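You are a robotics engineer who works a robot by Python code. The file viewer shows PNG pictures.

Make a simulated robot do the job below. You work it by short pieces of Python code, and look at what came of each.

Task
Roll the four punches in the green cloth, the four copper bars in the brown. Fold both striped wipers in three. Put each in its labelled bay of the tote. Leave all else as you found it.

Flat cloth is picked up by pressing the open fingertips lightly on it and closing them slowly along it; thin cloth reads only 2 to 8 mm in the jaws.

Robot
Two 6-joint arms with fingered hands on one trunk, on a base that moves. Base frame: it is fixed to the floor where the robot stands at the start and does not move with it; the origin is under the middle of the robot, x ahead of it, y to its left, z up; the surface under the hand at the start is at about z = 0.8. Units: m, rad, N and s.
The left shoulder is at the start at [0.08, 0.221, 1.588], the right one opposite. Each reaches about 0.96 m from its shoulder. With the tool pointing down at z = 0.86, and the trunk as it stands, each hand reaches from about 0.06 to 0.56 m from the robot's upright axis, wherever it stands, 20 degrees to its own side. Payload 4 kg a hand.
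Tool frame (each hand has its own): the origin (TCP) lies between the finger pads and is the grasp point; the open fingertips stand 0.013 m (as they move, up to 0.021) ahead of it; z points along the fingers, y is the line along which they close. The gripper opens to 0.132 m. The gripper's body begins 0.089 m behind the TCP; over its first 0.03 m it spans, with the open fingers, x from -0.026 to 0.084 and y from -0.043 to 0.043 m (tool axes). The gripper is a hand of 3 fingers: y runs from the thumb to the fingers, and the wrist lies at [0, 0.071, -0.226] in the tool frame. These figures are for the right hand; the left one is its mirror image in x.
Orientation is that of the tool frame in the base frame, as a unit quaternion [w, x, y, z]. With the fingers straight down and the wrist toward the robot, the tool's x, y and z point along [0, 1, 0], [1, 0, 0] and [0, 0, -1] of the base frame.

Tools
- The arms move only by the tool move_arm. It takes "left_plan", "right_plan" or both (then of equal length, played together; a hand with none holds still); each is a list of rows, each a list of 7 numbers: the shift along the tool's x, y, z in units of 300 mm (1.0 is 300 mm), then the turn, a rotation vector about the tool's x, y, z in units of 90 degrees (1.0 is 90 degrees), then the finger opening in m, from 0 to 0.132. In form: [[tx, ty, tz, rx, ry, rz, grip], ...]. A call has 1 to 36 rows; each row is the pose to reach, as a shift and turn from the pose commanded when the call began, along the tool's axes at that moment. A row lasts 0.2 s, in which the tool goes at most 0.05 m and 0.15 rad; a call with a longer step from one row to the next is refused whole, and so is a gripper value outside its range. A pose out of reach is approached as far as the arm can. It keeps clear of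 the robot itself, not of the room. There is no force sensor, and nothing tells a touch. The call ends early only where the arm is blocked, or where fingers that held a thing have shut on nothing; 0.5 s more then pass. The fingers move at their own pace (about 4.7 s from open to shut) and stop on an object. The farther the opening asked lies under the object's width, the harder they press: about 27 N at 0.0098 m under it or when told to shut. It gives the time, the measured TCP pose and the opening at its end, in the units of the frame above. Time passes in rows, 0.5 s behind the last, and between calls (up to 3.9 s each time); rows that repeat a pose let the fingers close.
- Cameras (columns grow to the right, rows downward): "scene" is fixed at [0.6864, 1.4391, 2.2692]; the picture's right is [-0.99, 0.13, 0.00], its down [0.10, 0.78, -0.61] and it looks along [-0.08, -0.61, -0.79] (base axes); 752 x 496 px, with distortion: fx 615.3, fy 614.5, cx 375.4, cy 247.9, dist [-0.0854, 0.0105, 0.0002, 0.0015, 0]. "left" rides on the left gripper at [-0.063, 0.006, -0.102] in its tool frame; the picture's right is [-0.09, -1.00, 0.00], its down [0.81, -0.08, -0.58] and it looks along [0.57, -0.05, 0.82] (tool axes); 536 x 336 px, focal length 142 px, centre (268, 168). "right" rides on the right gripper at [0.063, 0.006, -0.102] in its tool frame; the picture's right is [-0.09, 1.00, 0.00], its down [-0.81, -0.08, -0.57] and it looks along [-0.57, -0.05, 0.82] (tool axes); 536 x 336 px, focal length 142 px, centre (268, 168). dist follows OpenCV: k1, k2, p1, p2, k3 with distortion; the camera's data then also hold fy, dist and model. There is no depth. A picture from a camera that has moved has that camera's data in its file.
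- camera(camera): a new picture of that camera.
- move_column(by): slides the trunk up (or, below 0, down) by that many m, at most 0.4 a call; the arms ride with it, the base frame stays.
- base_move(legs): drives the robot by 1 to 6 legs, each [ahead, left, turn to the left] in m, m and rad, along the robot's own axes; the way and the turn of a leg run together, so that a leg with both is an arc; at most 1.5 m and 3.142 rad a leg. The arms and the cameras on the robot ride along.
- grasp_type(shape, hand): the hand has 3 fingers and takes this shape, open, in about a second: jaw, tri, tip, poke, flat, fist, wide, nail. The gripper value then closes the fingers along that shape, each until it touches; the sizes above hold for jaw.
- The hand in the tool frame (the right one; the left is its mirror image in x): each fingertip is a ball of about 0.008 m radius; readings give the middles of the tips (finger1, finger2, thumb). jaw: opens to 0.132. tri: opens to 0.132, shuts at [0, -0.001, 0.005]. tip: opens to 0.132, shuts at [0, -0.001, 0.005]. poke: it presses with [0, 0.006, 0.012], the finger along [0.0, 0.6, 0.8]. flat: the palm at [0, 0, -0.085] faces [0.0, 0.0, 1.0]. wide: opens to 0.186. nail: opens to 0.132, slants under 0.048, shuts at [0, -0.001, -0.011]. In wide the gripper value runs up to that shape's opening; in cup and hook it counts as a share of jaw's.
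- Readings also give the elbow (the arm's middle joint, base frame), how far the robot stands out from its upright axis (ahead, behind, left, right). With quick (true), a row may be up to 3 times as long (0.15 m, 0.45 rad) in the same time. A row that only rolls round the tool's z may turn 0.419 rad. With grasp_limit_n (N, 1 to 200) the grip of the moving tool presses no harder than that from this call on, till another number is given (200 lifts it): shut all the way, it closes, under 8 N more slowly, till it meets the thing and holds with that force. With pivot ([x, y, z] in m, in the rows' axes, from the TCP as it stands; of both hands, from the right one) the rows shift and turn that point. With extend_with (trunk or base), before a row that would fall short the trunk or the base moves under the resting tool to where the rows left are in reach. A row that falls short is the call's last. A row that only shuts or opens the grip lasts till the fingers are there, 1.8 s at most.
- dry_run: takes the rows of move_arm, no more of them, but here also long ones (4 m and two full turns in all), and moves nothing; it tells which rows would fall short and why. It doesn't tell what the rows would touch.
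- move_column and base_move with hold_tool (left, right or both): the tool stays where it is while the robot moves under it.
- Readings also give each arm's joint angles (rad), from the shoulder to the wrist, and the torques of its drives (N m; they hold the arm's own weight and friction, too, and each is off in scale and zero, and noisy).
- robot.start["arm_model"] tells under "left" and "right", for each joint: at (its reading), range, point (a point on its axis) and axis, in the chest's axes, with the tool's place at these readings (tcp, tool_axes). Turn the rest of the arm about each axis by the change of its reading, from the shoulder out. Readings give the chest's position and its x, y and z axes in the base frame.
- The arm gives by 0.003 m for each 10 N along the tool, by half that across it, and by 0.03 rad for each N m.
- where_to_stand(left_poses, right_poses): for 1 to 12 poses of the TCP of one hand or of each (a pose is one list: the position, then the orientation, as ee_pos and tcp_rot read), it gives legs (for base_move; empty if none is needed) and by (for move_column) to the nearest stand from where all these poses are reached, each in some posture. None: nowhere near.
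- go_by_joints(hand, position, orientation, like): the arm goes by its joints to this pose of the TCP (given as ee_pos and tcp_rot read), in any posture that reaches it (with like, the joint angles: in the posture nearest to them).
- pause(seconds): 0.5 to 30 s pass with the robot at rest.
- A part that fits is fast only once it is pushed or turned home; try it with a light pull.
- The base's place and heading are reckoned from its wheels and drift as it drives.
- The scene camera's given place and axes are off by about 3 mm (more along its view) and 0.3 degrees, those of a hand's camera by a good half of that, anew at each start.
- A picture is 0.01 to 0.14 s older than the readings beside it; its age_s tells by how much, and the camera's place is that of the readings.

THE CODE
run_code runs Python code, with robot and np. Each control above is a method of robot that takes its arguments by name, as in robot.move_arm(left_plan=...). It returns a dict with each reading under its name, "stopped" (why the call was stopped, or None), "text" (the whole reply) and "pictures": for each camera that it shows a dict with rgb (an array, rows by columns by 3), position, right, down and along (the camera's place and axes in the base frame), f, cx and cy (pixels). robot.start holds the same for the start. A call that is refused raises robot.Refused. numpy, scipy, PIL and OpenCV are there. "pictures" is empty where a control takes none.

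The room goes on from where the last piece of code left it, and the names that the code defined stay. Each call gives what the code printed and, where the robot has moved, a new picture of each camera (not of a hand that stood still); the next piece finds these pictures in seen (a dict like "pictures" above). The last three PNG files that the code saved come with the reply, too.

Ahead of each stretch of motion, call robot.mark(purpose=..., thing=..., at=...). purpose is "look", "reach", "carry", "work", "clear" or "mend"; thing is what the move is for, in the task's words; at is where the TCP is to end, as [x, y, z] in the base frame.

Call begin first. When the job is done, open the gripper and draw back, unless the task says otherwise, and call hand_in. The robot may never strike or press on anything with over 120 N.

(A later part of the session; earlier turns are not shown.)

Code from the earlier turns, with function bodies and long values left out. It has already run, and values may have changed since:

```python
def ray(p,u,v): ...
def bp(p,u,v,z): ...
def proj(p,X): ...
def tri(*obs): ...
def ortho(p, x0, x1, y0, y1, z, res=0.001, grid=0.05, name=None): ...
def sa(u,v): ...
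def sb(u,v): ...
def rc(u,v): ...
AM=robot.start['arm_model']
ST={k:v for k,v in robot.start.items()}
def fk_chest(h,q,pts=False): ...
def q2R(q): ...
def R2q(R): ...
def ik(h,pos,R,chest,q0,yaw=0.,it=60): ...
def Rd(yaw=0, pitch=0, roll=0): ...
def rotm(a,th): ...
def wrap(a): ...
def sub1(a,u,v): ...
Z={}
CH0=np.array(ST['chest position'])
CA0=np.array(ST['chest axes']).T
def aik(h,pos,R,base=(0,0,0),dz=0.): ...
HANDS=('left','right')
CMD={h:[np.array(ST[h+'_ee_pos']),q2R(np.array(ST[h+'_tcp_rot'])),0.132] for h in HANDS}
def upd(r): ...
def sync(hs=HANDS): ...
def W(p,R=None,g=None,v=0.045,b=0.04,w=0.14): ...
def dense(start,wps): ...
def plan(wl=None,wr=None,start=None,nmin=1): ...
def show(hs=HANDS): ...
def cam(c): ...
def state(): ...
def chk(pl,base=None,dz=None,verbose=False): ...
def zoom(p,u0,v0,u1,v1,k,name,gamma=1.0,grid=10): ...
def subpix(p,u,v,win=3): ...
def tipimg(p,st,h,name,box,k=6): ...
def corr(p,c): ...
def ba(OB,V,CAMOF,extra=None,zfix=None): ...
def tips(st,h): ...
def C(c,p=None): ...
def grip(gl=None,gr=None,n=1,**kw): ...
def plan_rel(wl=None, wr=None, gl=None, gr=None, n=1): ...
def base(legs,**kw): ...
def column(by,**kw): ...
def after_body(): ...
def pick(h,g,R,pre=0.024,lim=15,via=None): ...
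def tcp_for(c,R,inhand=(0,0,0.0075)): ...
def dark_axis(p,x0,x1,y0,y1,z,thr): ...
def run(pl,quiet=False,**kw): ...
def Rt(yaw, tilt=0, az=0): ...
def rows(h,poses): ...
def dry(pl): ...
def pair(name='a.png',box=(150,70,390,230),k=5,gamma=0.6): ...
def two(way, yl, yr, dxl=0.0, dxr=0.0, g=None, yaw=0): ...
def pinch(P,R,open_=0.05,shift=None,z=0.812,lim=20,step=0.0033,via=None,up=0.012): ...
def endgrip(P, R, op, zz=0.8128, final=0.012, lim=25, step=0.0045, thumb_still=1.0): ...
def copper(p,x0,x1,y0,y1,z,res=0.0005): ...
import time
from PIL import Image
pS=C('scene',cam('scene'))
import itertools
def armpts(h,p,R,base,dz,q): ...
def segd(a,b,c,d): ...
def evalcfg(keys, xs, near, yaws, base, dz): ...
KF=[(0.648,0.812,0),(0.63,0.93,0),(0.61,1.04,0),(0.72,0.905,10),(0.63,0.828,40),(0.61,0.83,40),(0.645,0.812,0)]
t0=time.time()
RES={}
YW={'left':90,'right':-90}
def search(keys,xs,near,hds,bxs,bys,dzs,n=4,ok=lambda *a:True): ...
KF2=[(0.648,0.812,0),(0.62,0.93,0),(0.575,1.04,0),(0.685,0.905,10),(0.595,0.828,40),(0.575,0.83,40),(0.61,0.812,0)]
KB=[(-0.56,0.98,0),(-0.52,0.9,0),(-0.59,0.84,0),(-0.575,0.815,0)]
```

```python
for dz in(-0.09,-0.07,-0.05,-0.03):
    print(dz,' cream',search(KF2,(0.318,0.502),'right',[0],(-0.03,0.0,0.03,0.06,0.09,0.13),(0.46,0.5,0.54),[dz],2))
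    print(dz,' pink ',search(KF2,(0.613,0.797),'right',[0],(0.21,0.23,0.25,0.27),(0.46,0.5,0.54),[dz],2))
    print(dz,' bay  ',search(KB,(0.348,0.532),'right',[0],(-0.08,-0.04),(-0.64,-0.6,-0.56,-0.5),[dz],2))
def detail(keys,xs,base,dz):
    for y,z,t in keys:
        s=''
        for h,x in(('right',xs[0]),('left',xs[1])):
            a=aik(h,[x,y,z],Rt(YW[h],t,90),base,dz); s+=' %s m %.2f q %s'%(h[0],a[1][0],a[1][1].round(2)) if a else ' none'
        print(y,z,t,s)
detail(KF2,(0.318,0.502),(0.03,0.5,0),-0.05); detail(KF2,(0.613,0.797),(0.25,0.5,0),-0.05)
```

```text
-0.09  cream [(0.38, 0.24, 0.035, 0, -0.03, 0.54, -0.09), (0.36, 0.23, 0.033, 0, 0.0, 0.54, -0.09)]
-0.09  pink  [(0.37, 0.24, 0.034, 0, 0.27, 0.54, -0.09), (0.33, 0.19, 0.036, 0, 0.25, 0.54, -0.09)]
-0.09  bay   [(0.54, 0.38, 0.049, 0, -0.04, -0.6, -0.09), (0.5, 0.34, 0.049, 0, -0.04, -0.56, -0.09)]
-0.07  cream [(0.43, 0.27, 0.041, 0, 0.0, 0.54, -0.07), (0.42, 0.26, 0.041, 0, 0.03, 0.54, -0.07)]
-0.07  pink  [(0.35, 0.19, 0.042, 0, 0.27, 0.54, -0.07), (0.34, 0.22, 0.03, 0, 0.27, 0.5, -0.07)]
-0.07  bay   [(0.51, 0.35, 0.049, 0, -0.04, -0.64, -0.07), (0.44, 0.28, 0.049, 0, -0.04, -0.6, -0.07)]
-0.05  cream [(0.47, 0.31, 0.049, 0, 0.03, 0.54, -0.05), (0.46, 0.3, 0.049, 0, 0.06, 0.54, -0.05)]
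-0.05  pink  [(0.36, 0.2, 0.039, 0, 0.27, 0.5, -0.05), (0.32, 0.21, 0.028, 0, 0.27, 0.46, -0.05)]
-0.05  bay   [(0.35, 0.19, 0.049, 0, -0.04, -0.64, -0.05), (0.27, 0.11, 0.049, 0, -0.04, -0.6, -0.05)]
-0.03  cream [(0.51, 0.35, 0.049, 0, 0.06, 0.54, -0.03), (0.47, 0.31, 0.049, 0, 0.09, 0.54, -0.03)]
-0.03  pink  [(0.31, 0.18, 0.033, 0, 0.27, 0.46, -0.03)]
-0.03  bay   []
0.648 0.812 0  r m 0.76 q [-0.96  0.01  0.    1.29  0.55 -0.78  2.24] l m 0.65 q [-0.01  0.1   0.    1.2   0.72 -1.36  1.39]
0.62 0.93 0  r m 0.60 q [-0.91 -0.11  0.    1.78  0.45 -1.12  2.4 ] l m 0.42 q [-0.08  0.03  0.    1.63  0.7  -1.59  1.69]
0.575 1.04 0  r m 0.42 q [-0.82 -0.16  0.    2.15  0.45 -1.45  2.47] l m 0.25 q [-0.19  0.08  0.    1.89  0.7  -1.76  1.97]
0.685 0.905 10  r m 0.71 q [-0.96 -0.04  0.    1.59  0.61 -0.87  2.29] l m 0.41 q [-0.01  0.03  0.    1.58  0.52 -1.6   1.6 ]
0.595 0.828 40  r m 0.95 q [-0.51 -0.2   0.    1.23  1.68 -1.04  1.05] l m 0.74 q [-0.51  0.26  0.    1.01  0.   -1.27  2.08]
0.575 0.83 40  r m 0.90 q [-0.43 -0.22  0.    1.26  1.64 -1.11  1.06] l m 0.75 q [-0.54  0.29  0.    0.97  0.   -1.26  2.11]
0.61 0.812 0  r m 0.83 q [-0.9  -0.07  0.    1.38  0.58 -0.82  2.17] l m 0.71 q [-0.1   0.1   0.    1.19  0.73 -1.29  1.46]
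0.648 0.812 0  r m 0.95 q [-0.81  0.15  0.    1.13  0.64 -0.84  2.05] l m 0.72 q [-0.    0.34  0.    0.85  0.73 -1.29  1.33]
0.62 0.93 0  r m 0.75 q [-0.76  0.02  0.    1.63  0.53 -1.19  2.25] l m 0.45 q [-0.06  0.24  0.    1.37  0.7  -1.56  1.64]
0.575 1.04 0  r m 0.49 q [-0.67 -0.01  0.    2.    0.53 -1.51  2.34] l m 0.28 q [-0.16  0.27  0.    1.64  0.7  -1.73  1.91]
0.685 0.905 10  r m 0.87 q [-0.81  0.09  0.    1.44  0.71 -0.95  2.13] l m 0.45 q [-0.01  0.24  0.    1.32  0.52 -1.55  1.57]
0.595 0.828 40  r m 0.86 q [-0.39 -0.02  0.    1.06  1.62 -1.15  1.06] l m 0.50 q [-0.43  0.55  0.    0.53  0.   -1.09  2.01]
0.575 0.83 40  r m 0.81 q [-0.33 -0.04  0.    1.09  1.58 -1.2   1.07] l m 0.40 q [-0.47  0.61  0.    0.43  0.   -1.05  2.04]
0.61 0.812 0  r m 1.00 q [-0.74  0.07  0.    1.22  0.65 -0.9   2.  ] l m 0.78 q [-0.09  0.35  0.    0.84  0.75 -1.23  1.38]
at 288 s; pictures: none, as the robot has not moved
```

```python
def clearance(pl,base=None,dz=None):
    b,d=state(); base=b if base is None else base; dz=d if dz is None else dz
    N=len(next(iter(pl.values()))); out=[]
    for i in range(N):
        caps={}
        for h in HANDS:
            p,R,g=pl[h][i] if h in pl else CMD[h]
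            s=aik(h,p,R,base,dz); caps[h]=armpts(h,p,R,base,dz,s[1][1])
        out.append(min(segd(a,b_,c,d_)-r1-r2 for a,b_,r1 in caps['left'][1:] for c,d_,r2 in caps['right'][1:]))
    print('arm-arm clearance min %.3f at %d'%(min(out),int(np.argmin(out))))
    return out
wl=[W([0.492,0.111,0.842],Rt(-180,45),0.026,v=0.015,b=0.012),W([0.47,0.14,0.89],Rt(-150,40),0.035,w=0.148),W([0.49,0.19,0.915],Rt(-90,33),0.045,w=0.148),W([0.53,0.22,0.915],Rt(0,33),0.05,w=0.148),W([0.555,0.19,0.89],Rt(55,17),0.05,w=0.148),W([0.5575,0.1525,0.865],Rt(90,0),0.055,w=0.148)]
wr=[W([0.492,-0.087,0.842],Rt(180,45),0.026,v=0.015,b=0.012),W([0.46,-0.10,0.89],Rt(150,40),0.035,w=0.148),W([0.45,-0.10,0.915],Rt(90,33,10),0.045,w=0.148),W([0.43,-0.04,0.915],Rt(0,30,20),0.05,w=0.148),W([0.39,0.07,0.89],Rt(-55,12,35),0.05,w=0.148),W([0.3735,0.1525,0.865],Rt(-90,0),0.055,w=0.148)]
plT=plan_rel(wl,wr,gl=0.022,gr=0.022); chk(plT,verbose=False); clearance(plT)
for h in HANDS:
    print(h); print(np.array([aik(h,p,R,*state())[1][1] for p,R,g in plT[h]])[::3].round(2))
dry(plT)
```

```text
left N 38 min margin -0.04 at 27 max joint step 0.15 end q [-0.04  0.05  0.    1.67  0.7  -1.67  1.7 ]
right N 38 min margin -0.07 at 21 max joint step 0.19 end q [-0.92 -0.06  0.    1.8   0.43 -1.18  2.45]
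arm-arm clearance min 0.037 at 37
left
[[-0.71 -0.41  0.    1.63 -1.83 -0.74 -1.15]
 [-0.8  -0.48  0.    1.75 -1.69 -0.85 -1.22]
 [-0.81 -0.52  0.    1.94 -1.4  -1.1  -1.2 ]
 [-0.74 -0.47  0.    2.02 -1.19 -1.34 -1.1 ]
 [-0.6  -0.41  0.    2.08 -0.98 -1.53 -1.  ]
 [-0.46 -0.33  0.    2.1  -0.78 -1.72 -0.84]
 [-0.34 -0.27  0.    2.1  -0.57 -1.87 -0.59]
 [-0.21 -0.21  0.    2.08 -0.31 -1.98 -0.3 ]
 [-0.09 -0.18  0.    2.06 -0.03 -2.    0.04]
 [-0.04 -0.1   0.    1.97  0.24 -2.05  0.45]
 [ 0.01 -0.04  0.    1.88  0.5  -1.98  0.87]
 [-0.    0.01  0.    1.78  0.64 -1.84  1.29]
 [-0.03  0.05  0.    1.69  0.7  -1.69  1.65]]
right
[[-0.68 -0.42  0.    1.64 -1.85 -0.71 -1.13]
 [-0.79 -0.49  0.    1.76 -1.7  -0.85 -1.21]
 [-0.9  -0.53  0.    1.96 -1.39 -1.2  -1.19]
 [-0.88 -0.48  0.    2.04 -1.16 -1.47 -1.05]
 [-0.8  -0.43  0.    2.11 -0.94 -1.67 -0.88]
 [-0.72 -0.37  0.    2.15 -0.7  -1.87 -0.65]
 [-0.66 -0.31  0.    2.16 -0.43 -2.03 -0.32]
 [-0.58 -0.29  0.    2.17 -0.11 -2.08  0.07]
 [-0.5  -0.31  0.    2.18  0.21 -1.99  0.46]
 [-0.57 -0.26  0.    2.12  0.46 -1.89  0.97]
 [-0.64 -0.22  0.    2.04  0.63 -1.68  1.43]
 [-0.77 -0.17  0.    1.94  0.62 -1.39  1.9 ]
 [-0.91 -0.07  0.    1.82  0.45 -1.2   2.39]]
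dry 38 ['left hand would fall short: row 26, 27, 28 (row 26: joint 5 at its end (1 is at the shoulder); short by 0.003 m and 0.052 rad; another posture of the arm reaches the last pose; with extend_with the robot looks for a place from which the rows are in reach)', 'right hand would fall short: row 18, 19, 20, 21, 22, 23 (row 18: joint 5 at its end (1 is at the shoulder); short by 0.003 m and 0.052 rad; the last pose is in reach with the trunk moved by -0.15 m; with extend_with the robot looks for a place from which the rows are in reach)']
at 288 s; pictures: scene
```

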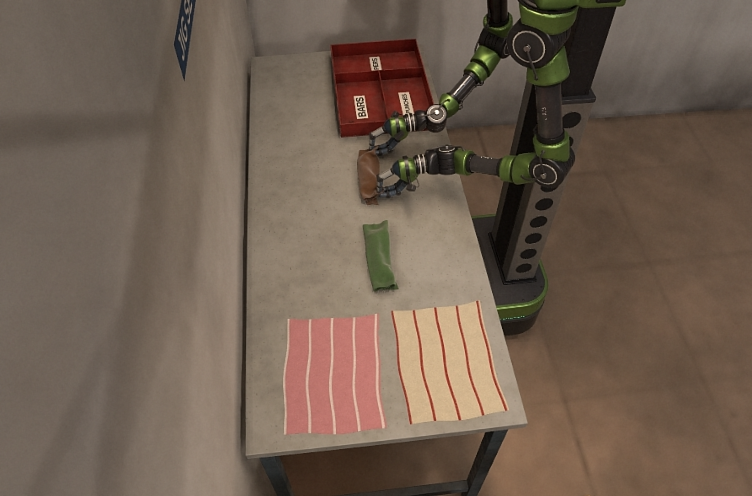

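```python
wl=[W([0.492,0.111,0.842],Rt(-180,45),0.026,v=0.015,b=0.012),W([0.48,0.14,0.885],Rt(-150,43),0.035,w=0.148),W([0.51,0.19,0.90],Rt(-90,43),0.045,w=0.148),W([0.55,0.22,0.90],Rt(0,44),0.05,w=0.148),W([0.565,0.19,0.885],Rt(55,25),0.05,w=0.148),W([0.5575,0.1525,0.865],Rt(90,0),0.055,w=0.148)]
wr=[W([0.492,-0.087,0.842],Rt(180,45),0.026,v=0.015,b=0.012),W([0.475,-0.10,0.885],Rt(150,44),0.035,w=0.148),W([0.47,-0.10,0.90],Rt(90,45,10),0.045,w=0.148),W([0.45,-0.04,0.90],Rt(0,43,20),0.05,w=0.148),W([0.40,0.07,0.885],Rt(-55,18,35),0.05,w=0.148),W([0.3735,0.1525,0.865],Rt(-90,0),0.055,w=0.148)]
plT=plan_rel(wl,wr,gl=0.022,gr=0.022); chk(plT,verbose=False); clearance(plT)
def lowest(pl):
    for h in pl:
        zs=[]
        sx=1 if h=='right' else -1
        for p,R,g in pl[h]:
            pts=np.array([[0.02,g/2+0.009,0.013],[-0.02,g/2+0.009,0.013],[0,-g/2-0.009,0.013],[0.028,0.068,-0.03],[-0.028,0.068,-0.03],[0,-0.068,-0.03],[0.084*sx,0.03,-0.10],[0.084*sx,-0.03,-0.10],[0,0.11,-0.226]])
            zs.append(((R@pts.T).T+p)[:,2].min())
        print(h,np.round(zs[::2],3))
lowest(plT)
print(dry(plT))
```

```text
left N 39 min margin 0.18 at 29 max joint step 0.16 end q [-0.04  0.05  0.    1.67  0.7  -1.67  1.7 ]
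right N 39 min margin 0.24 at 20 max joint step 0.20 end q [-0.92 -0.06  0.    1.8   0.43 -1.18  2.45]
arm-arm clearance min 0.037 at 38
left [0.801 0.816 0.83  0.847 0.855 0.861 0.869 0.877 0.883 0.877 0.873 0.869 0.866 0.865 0.864 0.864 0.864 0.86  0.855 0.852]
right [0.801 0.817 0.83  0.851 0.856 0.862 0.871 0.881 0.88  0.874 0.87  0.868 0.867 0.868 0.869 0.871 0.867 0.86  0.854 0.852]
dry 39 ['every row is in reach']
True
at 288 s; pictures: scene
```

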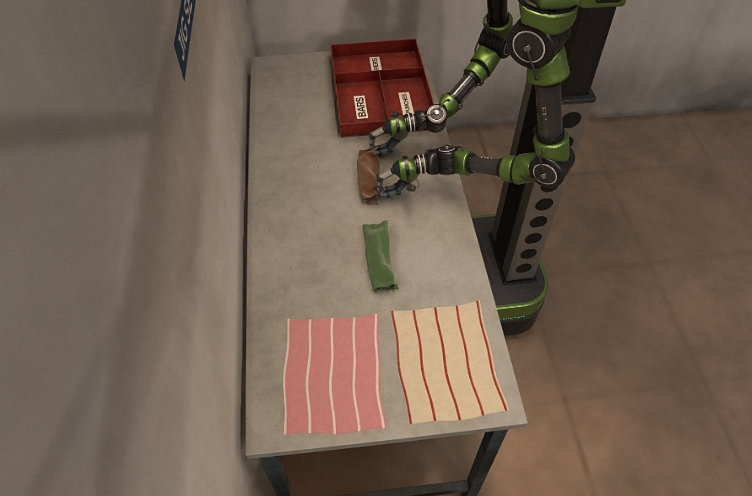

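```python
robot.mark(purpose='clear',thing='brown roll',at=[0.48,0.14,0.885])
run({h:plT[h][:7] for h in HANDS})
pair('a.png',box=(150,80,390,270),k=4)
zoom(cam('scene'),325,125,465,225,9,'s.png',0.7)
```

```text
rows 7
left pos [0.4837, 0.1376, 0.8794] err mm [-0.7 -1.6  0.3] rot err [-0.2  0.1  0.1] grip 0.0336 q [-0.791, -0.508, 0.0, 1.895, -1.473, -1.08, -1.122] tips [[-0.012, 0.0256, 0.0048], [0.0118, 0.0248, 0.0063], [-0.0003, -0.0264, 0.0043]] tq [-0.41, -0.15, -0.6, 6.13, -0.85, -0.15, 0.11]
right pos [0.4751, -0.0994, 0.8833] err mm [-0.7 -0.2  0.1] rot err [ 0.1 -0.2  0.1] grip 0.0336 q [-0.894, -0.496, 0.0, 1.89, -1.471, -1.194, -1.093] tips [[0.0114, 0.0243, 0.0054], [-0.0116, 0.0252, 0.0042], [0.0002, -0.0259, 0.0044]] tq [1.17, -0.57, -3.08, 6.73, -1.27, -0.34, -0.16]
t 290.4 base [0.0755, 0.0145, -0.0] chest [0.0777, 0.011, 1.4475] stopped None
at 290 s; pictures: scene, right, left, a.png, s.png
```

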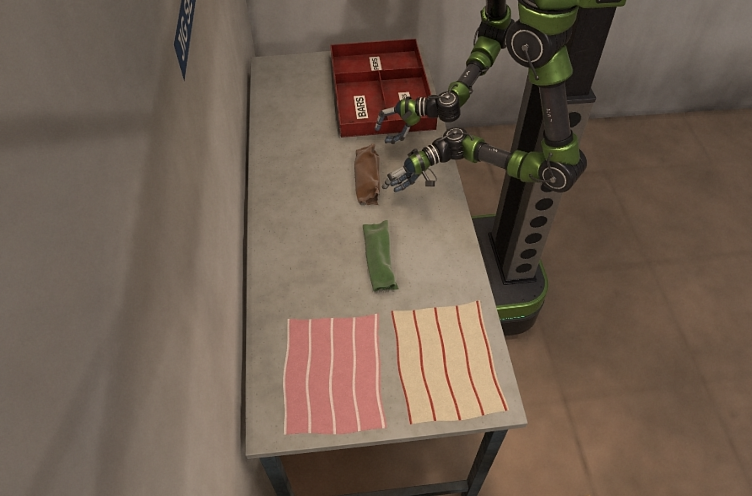

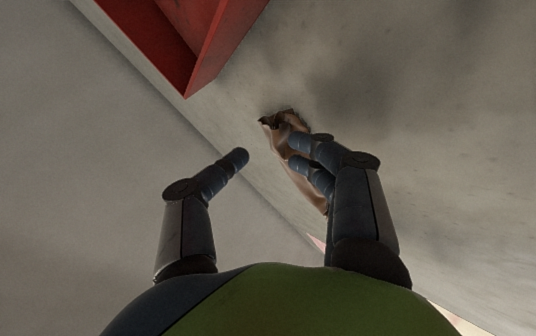

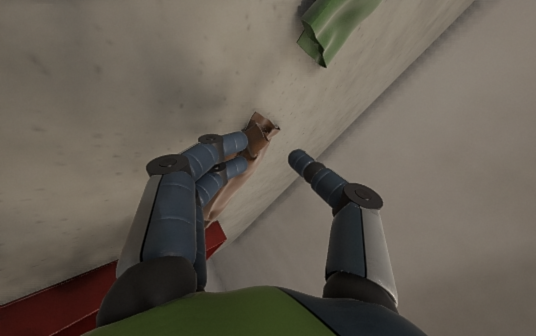

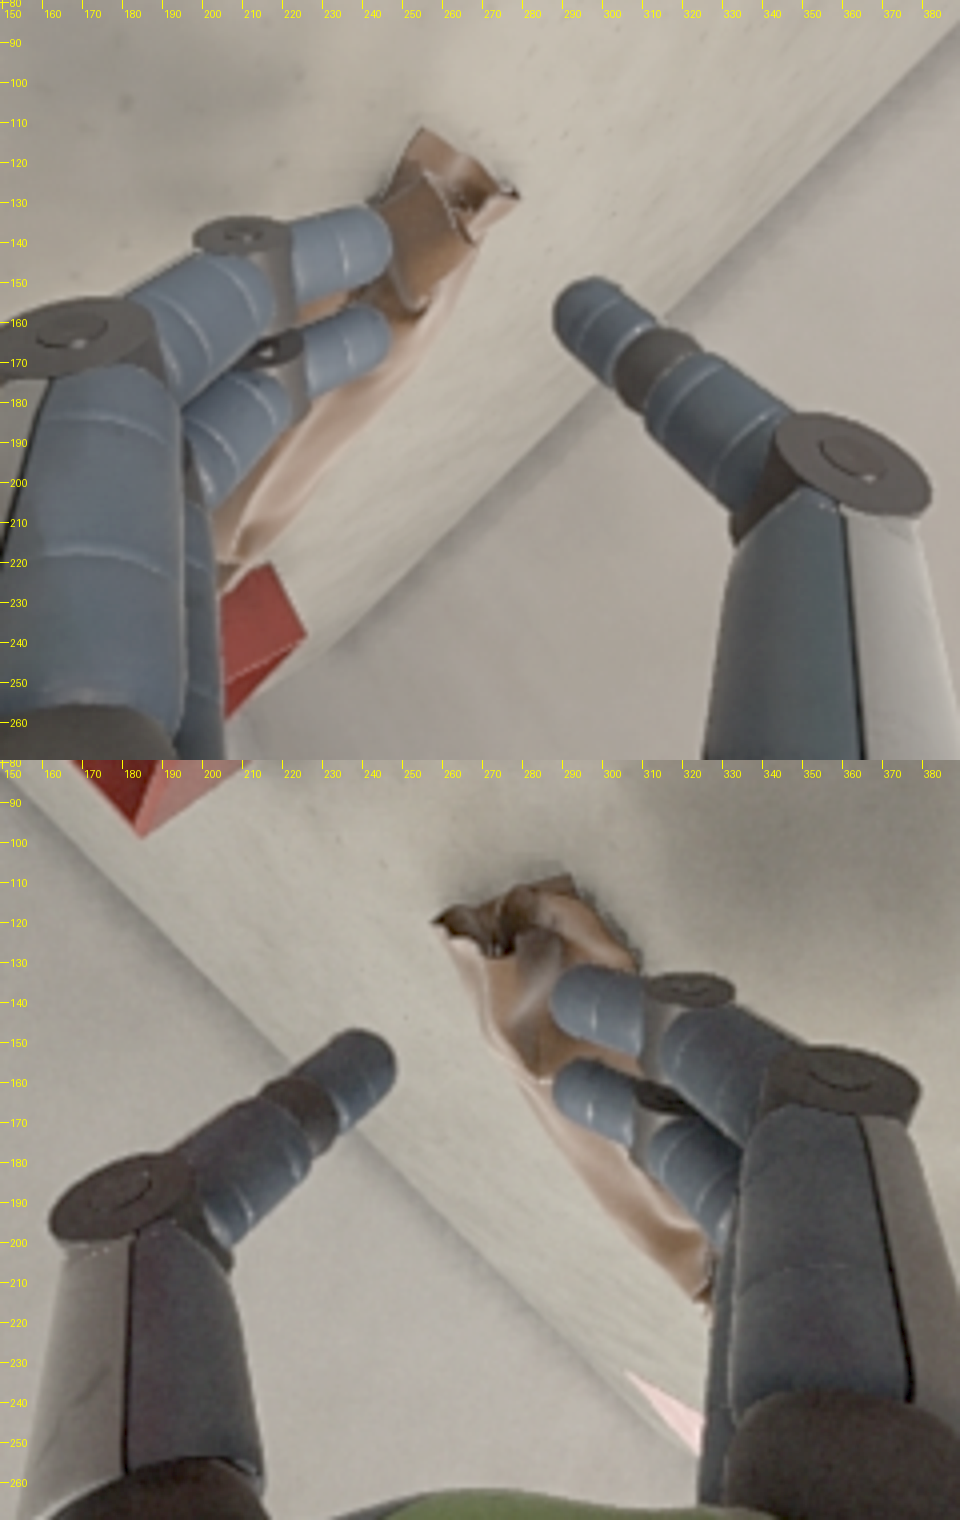

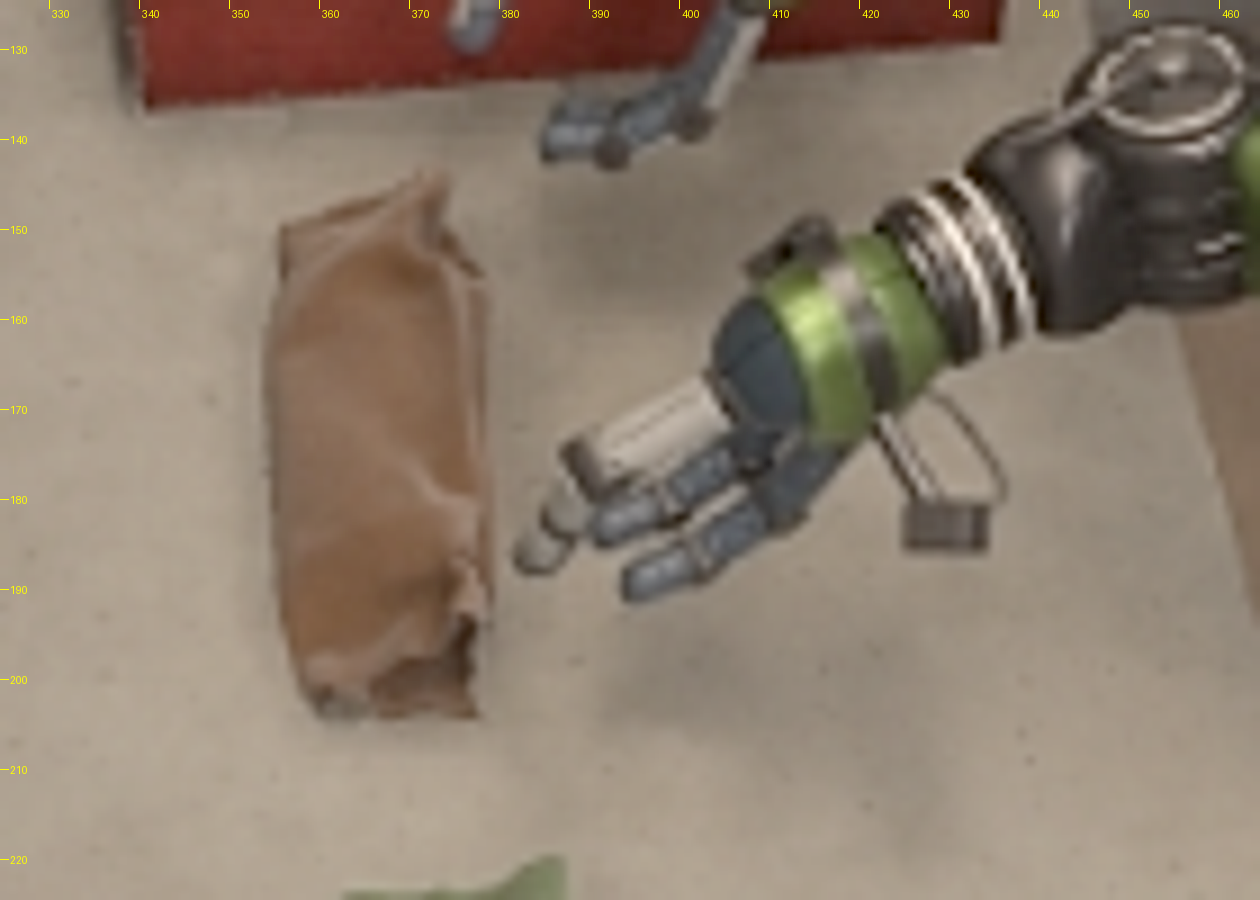

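```python
robot.mark(purpose='reach',thing='cream striped wiper',at=[0.502,0.648,0.935])
run({h:plT[h][7:] for h in HANDS})
print(ST['stands out'])
```

```text
rows 32
left pos [0.5571, 0.1516, 0.8645] err mm [-0.4 -0.9 -0.5] rot err [ 0.2  0.2 -0.1] grip 0.0549 q [-0.028, 0.047, 0.0, 1.682, 0.7, -1.677, 1.693] tips [[-0.0123, 0.0343, 0.0045], [0.0118, 0.0361, 0.005], [-0.0008, -0.037, 0.0038]] tq [0.27, 9.44, -0.31, 6.49, 0.49, 0.07, 0.06]
right pos [0.3734, 0.1524, 0.8645] err mm [-0.1 -0.1 -0.5] rot err [ 0.  -0.  -0.1] grip 0.0537 q [-0.935, -0.054, 0.0, 1.792, 0.424, -1.176, 2.457] tips [[0.0125, 0.0352, 0.0048], [-0.0121, 0.0355, 0.0055], [0.0003, -0.0357, 0.0035]] tq [1.8, 8.12, -3.12, 6.96, -0.04, 0.31, -0.22]
t 297.4 base [0.0755, 0.0145, -0.0] chest [0.0793, 0.0116, 1.4475] stopped None
[0.57, 0.29, 0.3, 0.32]
at 297 s; pictures: scene, right, left
```

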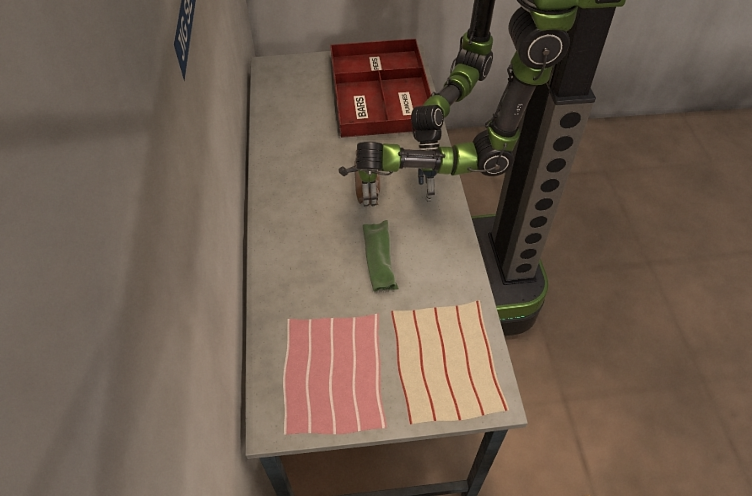

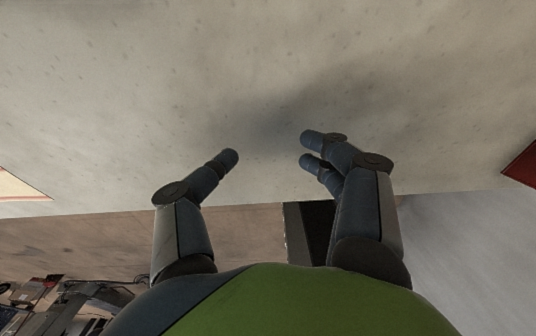

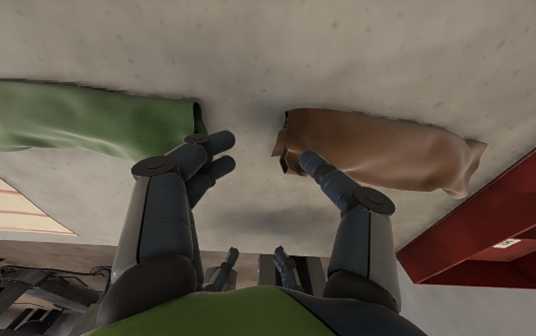

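```python
robot.mark(purpose='reach',thing='cream striped wiper',at=[0.502,0.648,0.935])
column(0.07)
b=ST['robot x, y, heading']
base([[0.02-b[0],0.51-b[1],0.0]])
pL=C('left',cam('left')); pR=C('right',cam('right')); pS=C('scene',cam('scene'))
ortho(pL,0.24,0.64,0.48,0.92,0.801,0.0004,0.02,'l.png')
ortho(pR,0.24,0.64,0.48,0.92,0.801,0.0004,0.02,'r.png')
```

```text
stopped None
left pos [0.5577, 0.1521, 0.9345] err mm [0. 0. 0.] rot err [0. 0. 0.] grip 0.0549 q [-0.026, 0.049, 0.0, 1.681, 0.7, -1.677, 1.691] tips [[-0.0123, 0.0343, 0.0045], [0.0118, 0.0361, 0.005], [-0.0008, -0.037, 0.0038]] tq [-0.06, 9.56, -0.58, 6.5, 0.48, -0.04, 0.1]
right pos [0.3733, 0.1532, 0.934] err mm [0. 0. 0.] rot err [0. 0. 0.] grip 0.0537 q [-0.937, -0.052, 0.0, 1.789, 0.424, -1.175, 2.457] tips [[0.0125, 0.0352, 0.0048], [-0.0121, 0.0355, 0.0055], [0.0003, -0.0357, 0.0035]] tq [1.39, 8.12, -3.11, 7.37, -0.24, 0.2, -0.13]
t 298.8 base [0.0755, 0.0145, -0.0] chest [0.0793, 0.0118, 1.5174] stopped None
stopped None
left pos [0.5021, 0.6528, 0.9349] err mm [0. 0. 0.] rot err [0. 0. 0.] grip 0.0549 q [-0.028, 0.049, 0.0, 1.682, 0.7, -1.677, 1.693] tips [[-0.0123, 0.0343, 0.0045], [0.0118, 0.0361, 0.005], [-0.0008, -0.037, 0.0038]] tq [0.32, 8.56, -0.4, 6.33, 0.52, 0.02, 0.07]
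right pos [0.3181, 0.6536, 0.935] err mm [0. 0. 0.] rot err [0. 0. 0.] grip 0.054 q [-0.935, -0.052, 0.0, 1.792, 0.424, -1.178, 2.457] tips [[0.0125, 0.0352, 0.0048], [-0.0121, 0.0355, 0.0055], [0.0003, -0.0357, 0.0035]] tq [1.1, 8.9, -3.09, 6.65, -0.24, 0.4, -0.14]
t 302.1 base [0.0215, 0.5137, 0.001] chest [0.024, 0.5118, 1.5174] stopped None
at 302 s; pictures: scene, right, left, l.png, r.png
```

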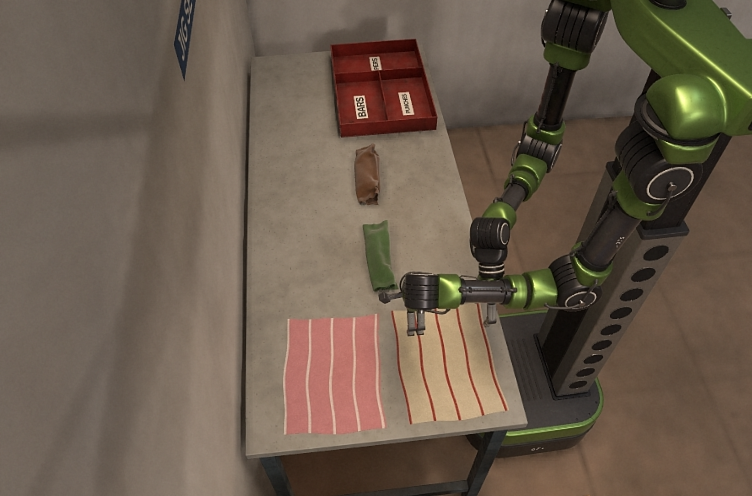

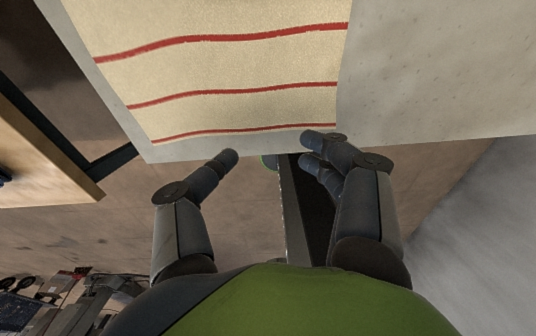

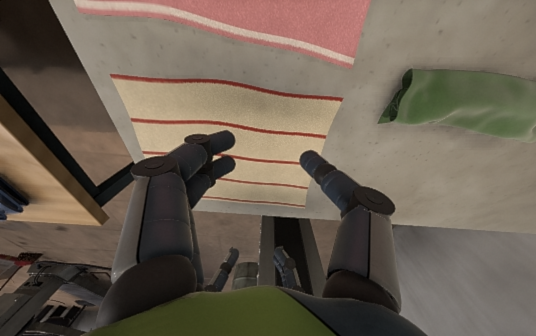

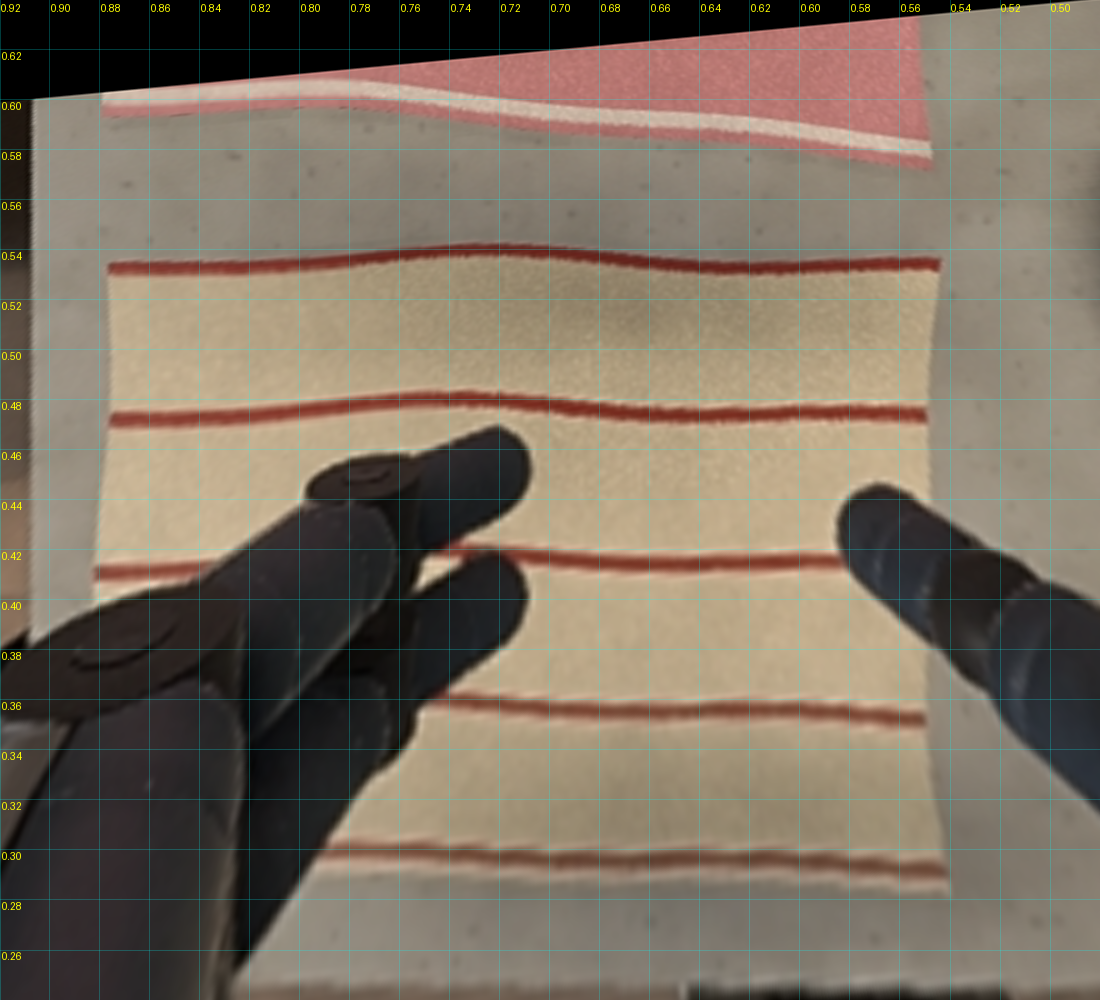

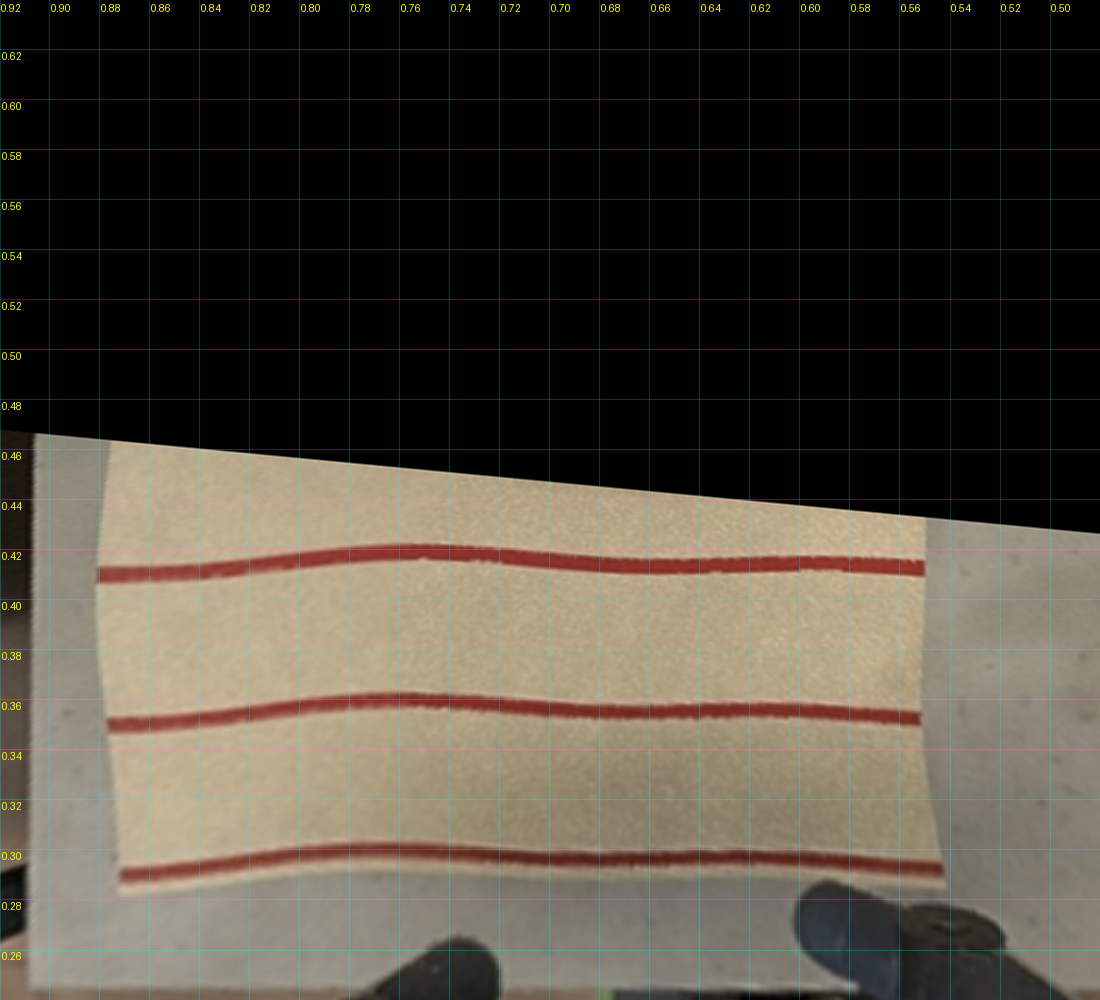

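```python
RW={'left':Rd(90,1.0),'right':Rd(-90,1.5)}
PC={'left':(0.5045,0.6535),'right':(0.3205,0.6535)}
robot.mark(purpose='reach',thing='cream striped wiper',at=[0.5045,0.6535,0.812])
r=pinch(PC,RW,open_=0.055,shift=None,z=0.812,lim=20,up=0.014)
pair('a.png',box=(130,80,410,250),k=4)
pS=C('scene',cam('scene')); ortho(pS,0.22,0.64,0.48,0.92,0.801,0.0005,0.02,'s.png')
```

```text
rows 25
left pos [0.5039, 0.6547, 0.8129] err mm [-0.6  1.2  0.9] rot err [ 0.  -0.1 -0.1] grip 0.0069 q [-0.035, 0.098, 0.0, 1.265, 0.693, -1.388, 1.461] tips [[-0.012, 0.007, 0.0036], [0.0117, 0.0069, 0.0033], [-0.0005, -0.0045, 0.0013]] tq [0.37, 10.41, -0.65, 5.51, 0.24, 0.29, 0.0]
right pos [0.3209, 0.6545, 0.8129] err mm [0.4 1.  0.9] rot err [-0.1 -0.  -0. ] grip 0.0063 q [-0.937, 0.003, 0.0, 1.377, 0.497, -0.874, 2.285] tips [[0.0121, 0.0063, 0.0034], [-0.0126, 0.007, 0.0031], [0.0007, -0.0052, 0.0011]] tq [0.95, 7.78, -2.93, 5.13, 0.01, -0.16, 0.0]
t 310.1 base [0.0216, 0.5138, 0.001] chest [0.0235, 0.5139, 1.5174] stopped None
at 310 s; pictures: scene, right, left, a.png, s.png
```

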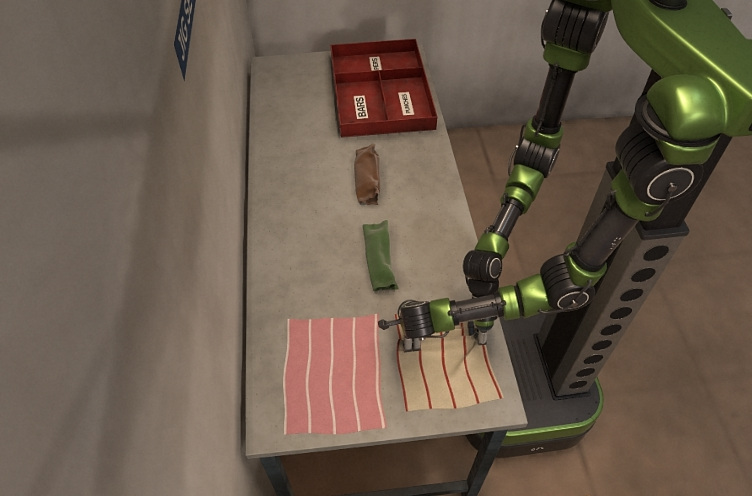

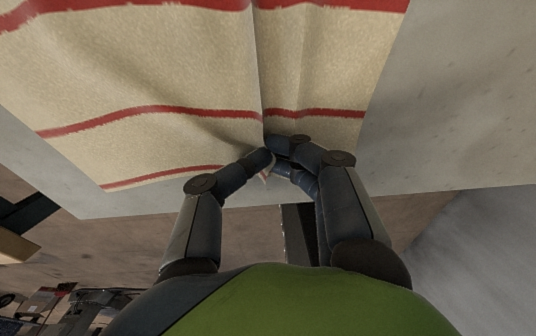

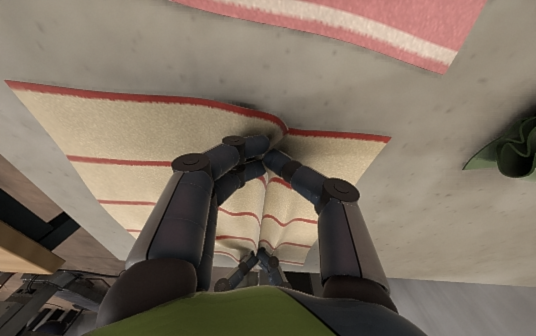

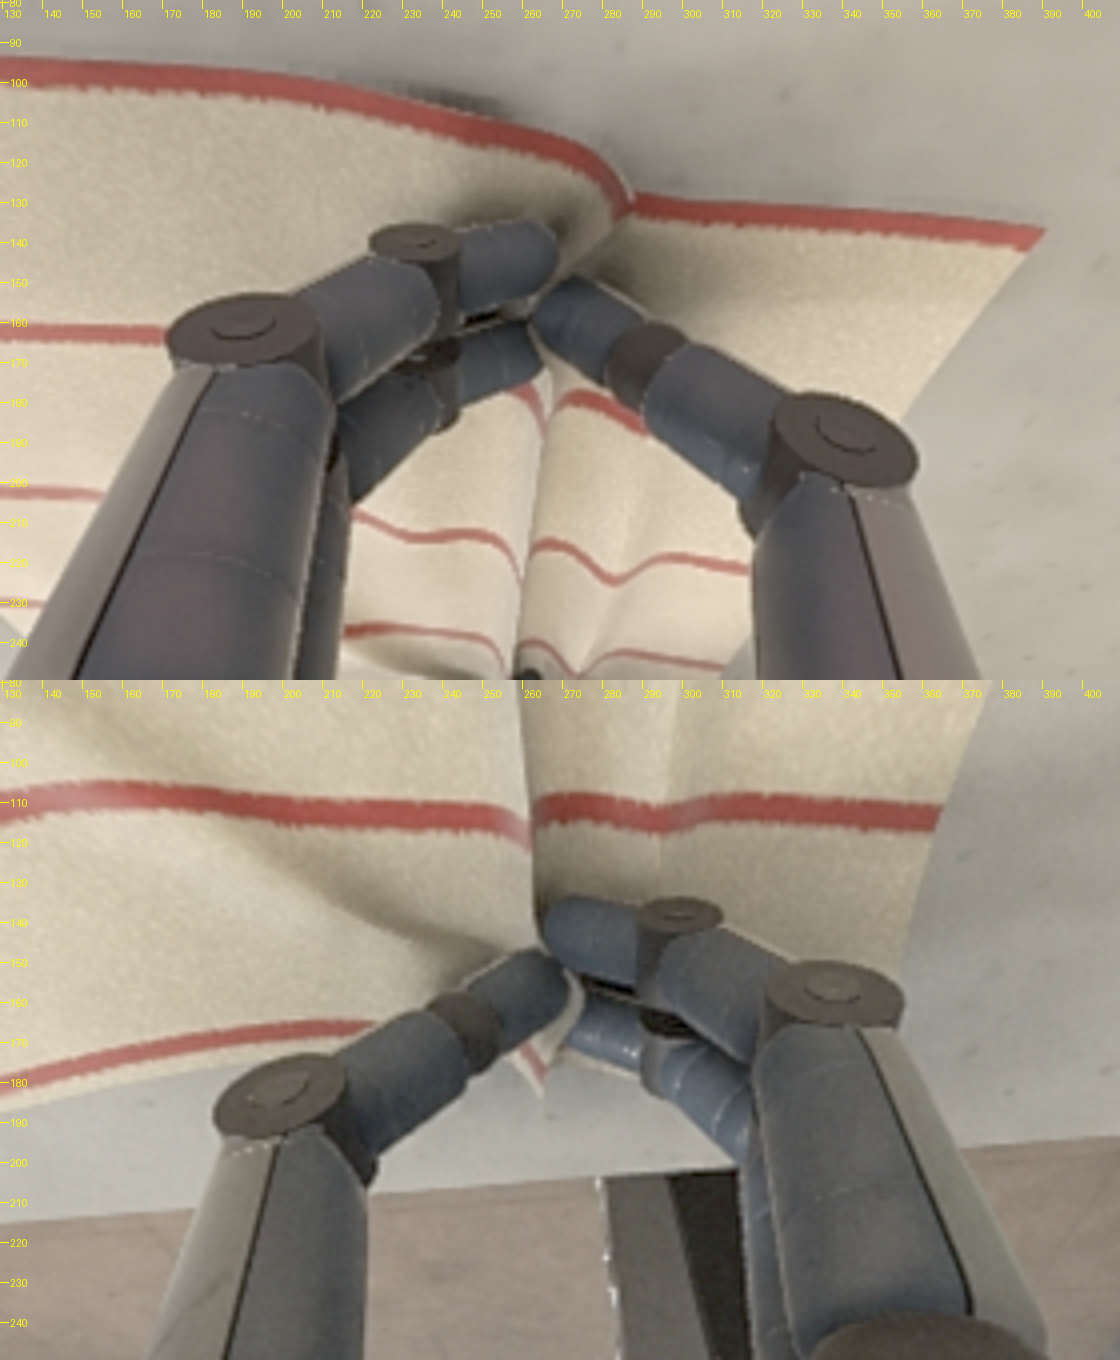

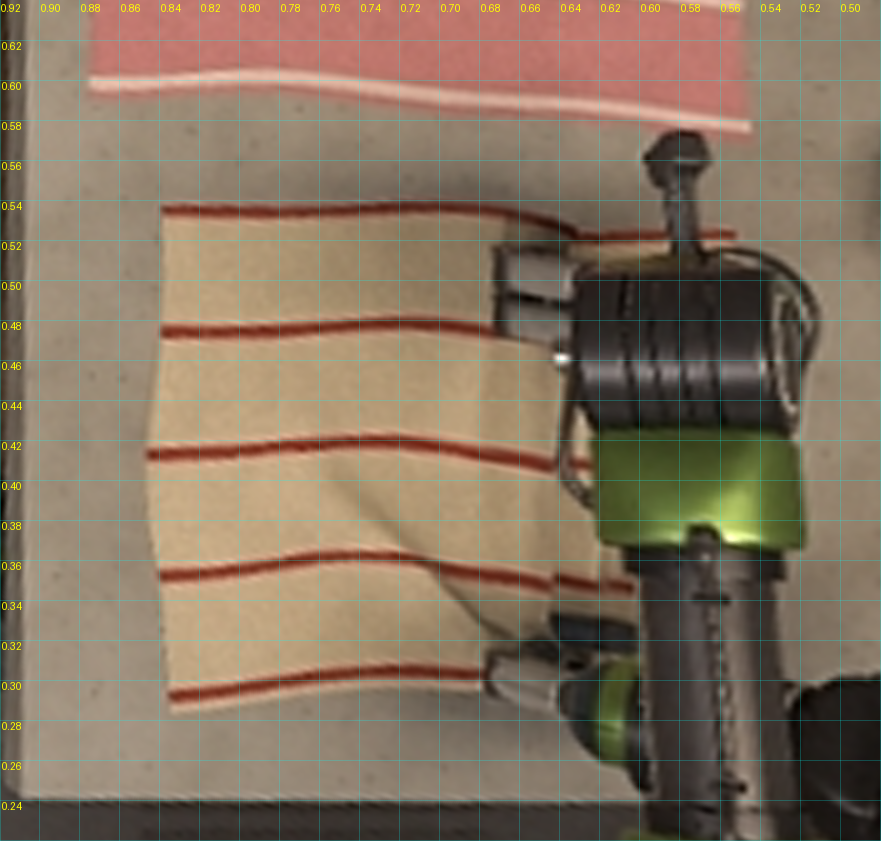

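```python
pL=C('left',cam('left')); pR=C('right',cam('right'))
ortho(pL,0.26,0.58,0.52,0.88,0.801,0.0003,0.02,'l.png')
ortho(pR,0.26,0.58,0.52,0.88,0.801,0.0003,0.02,'r.png')
```

```text
at 310 s; pictures: l.png, r.png
```

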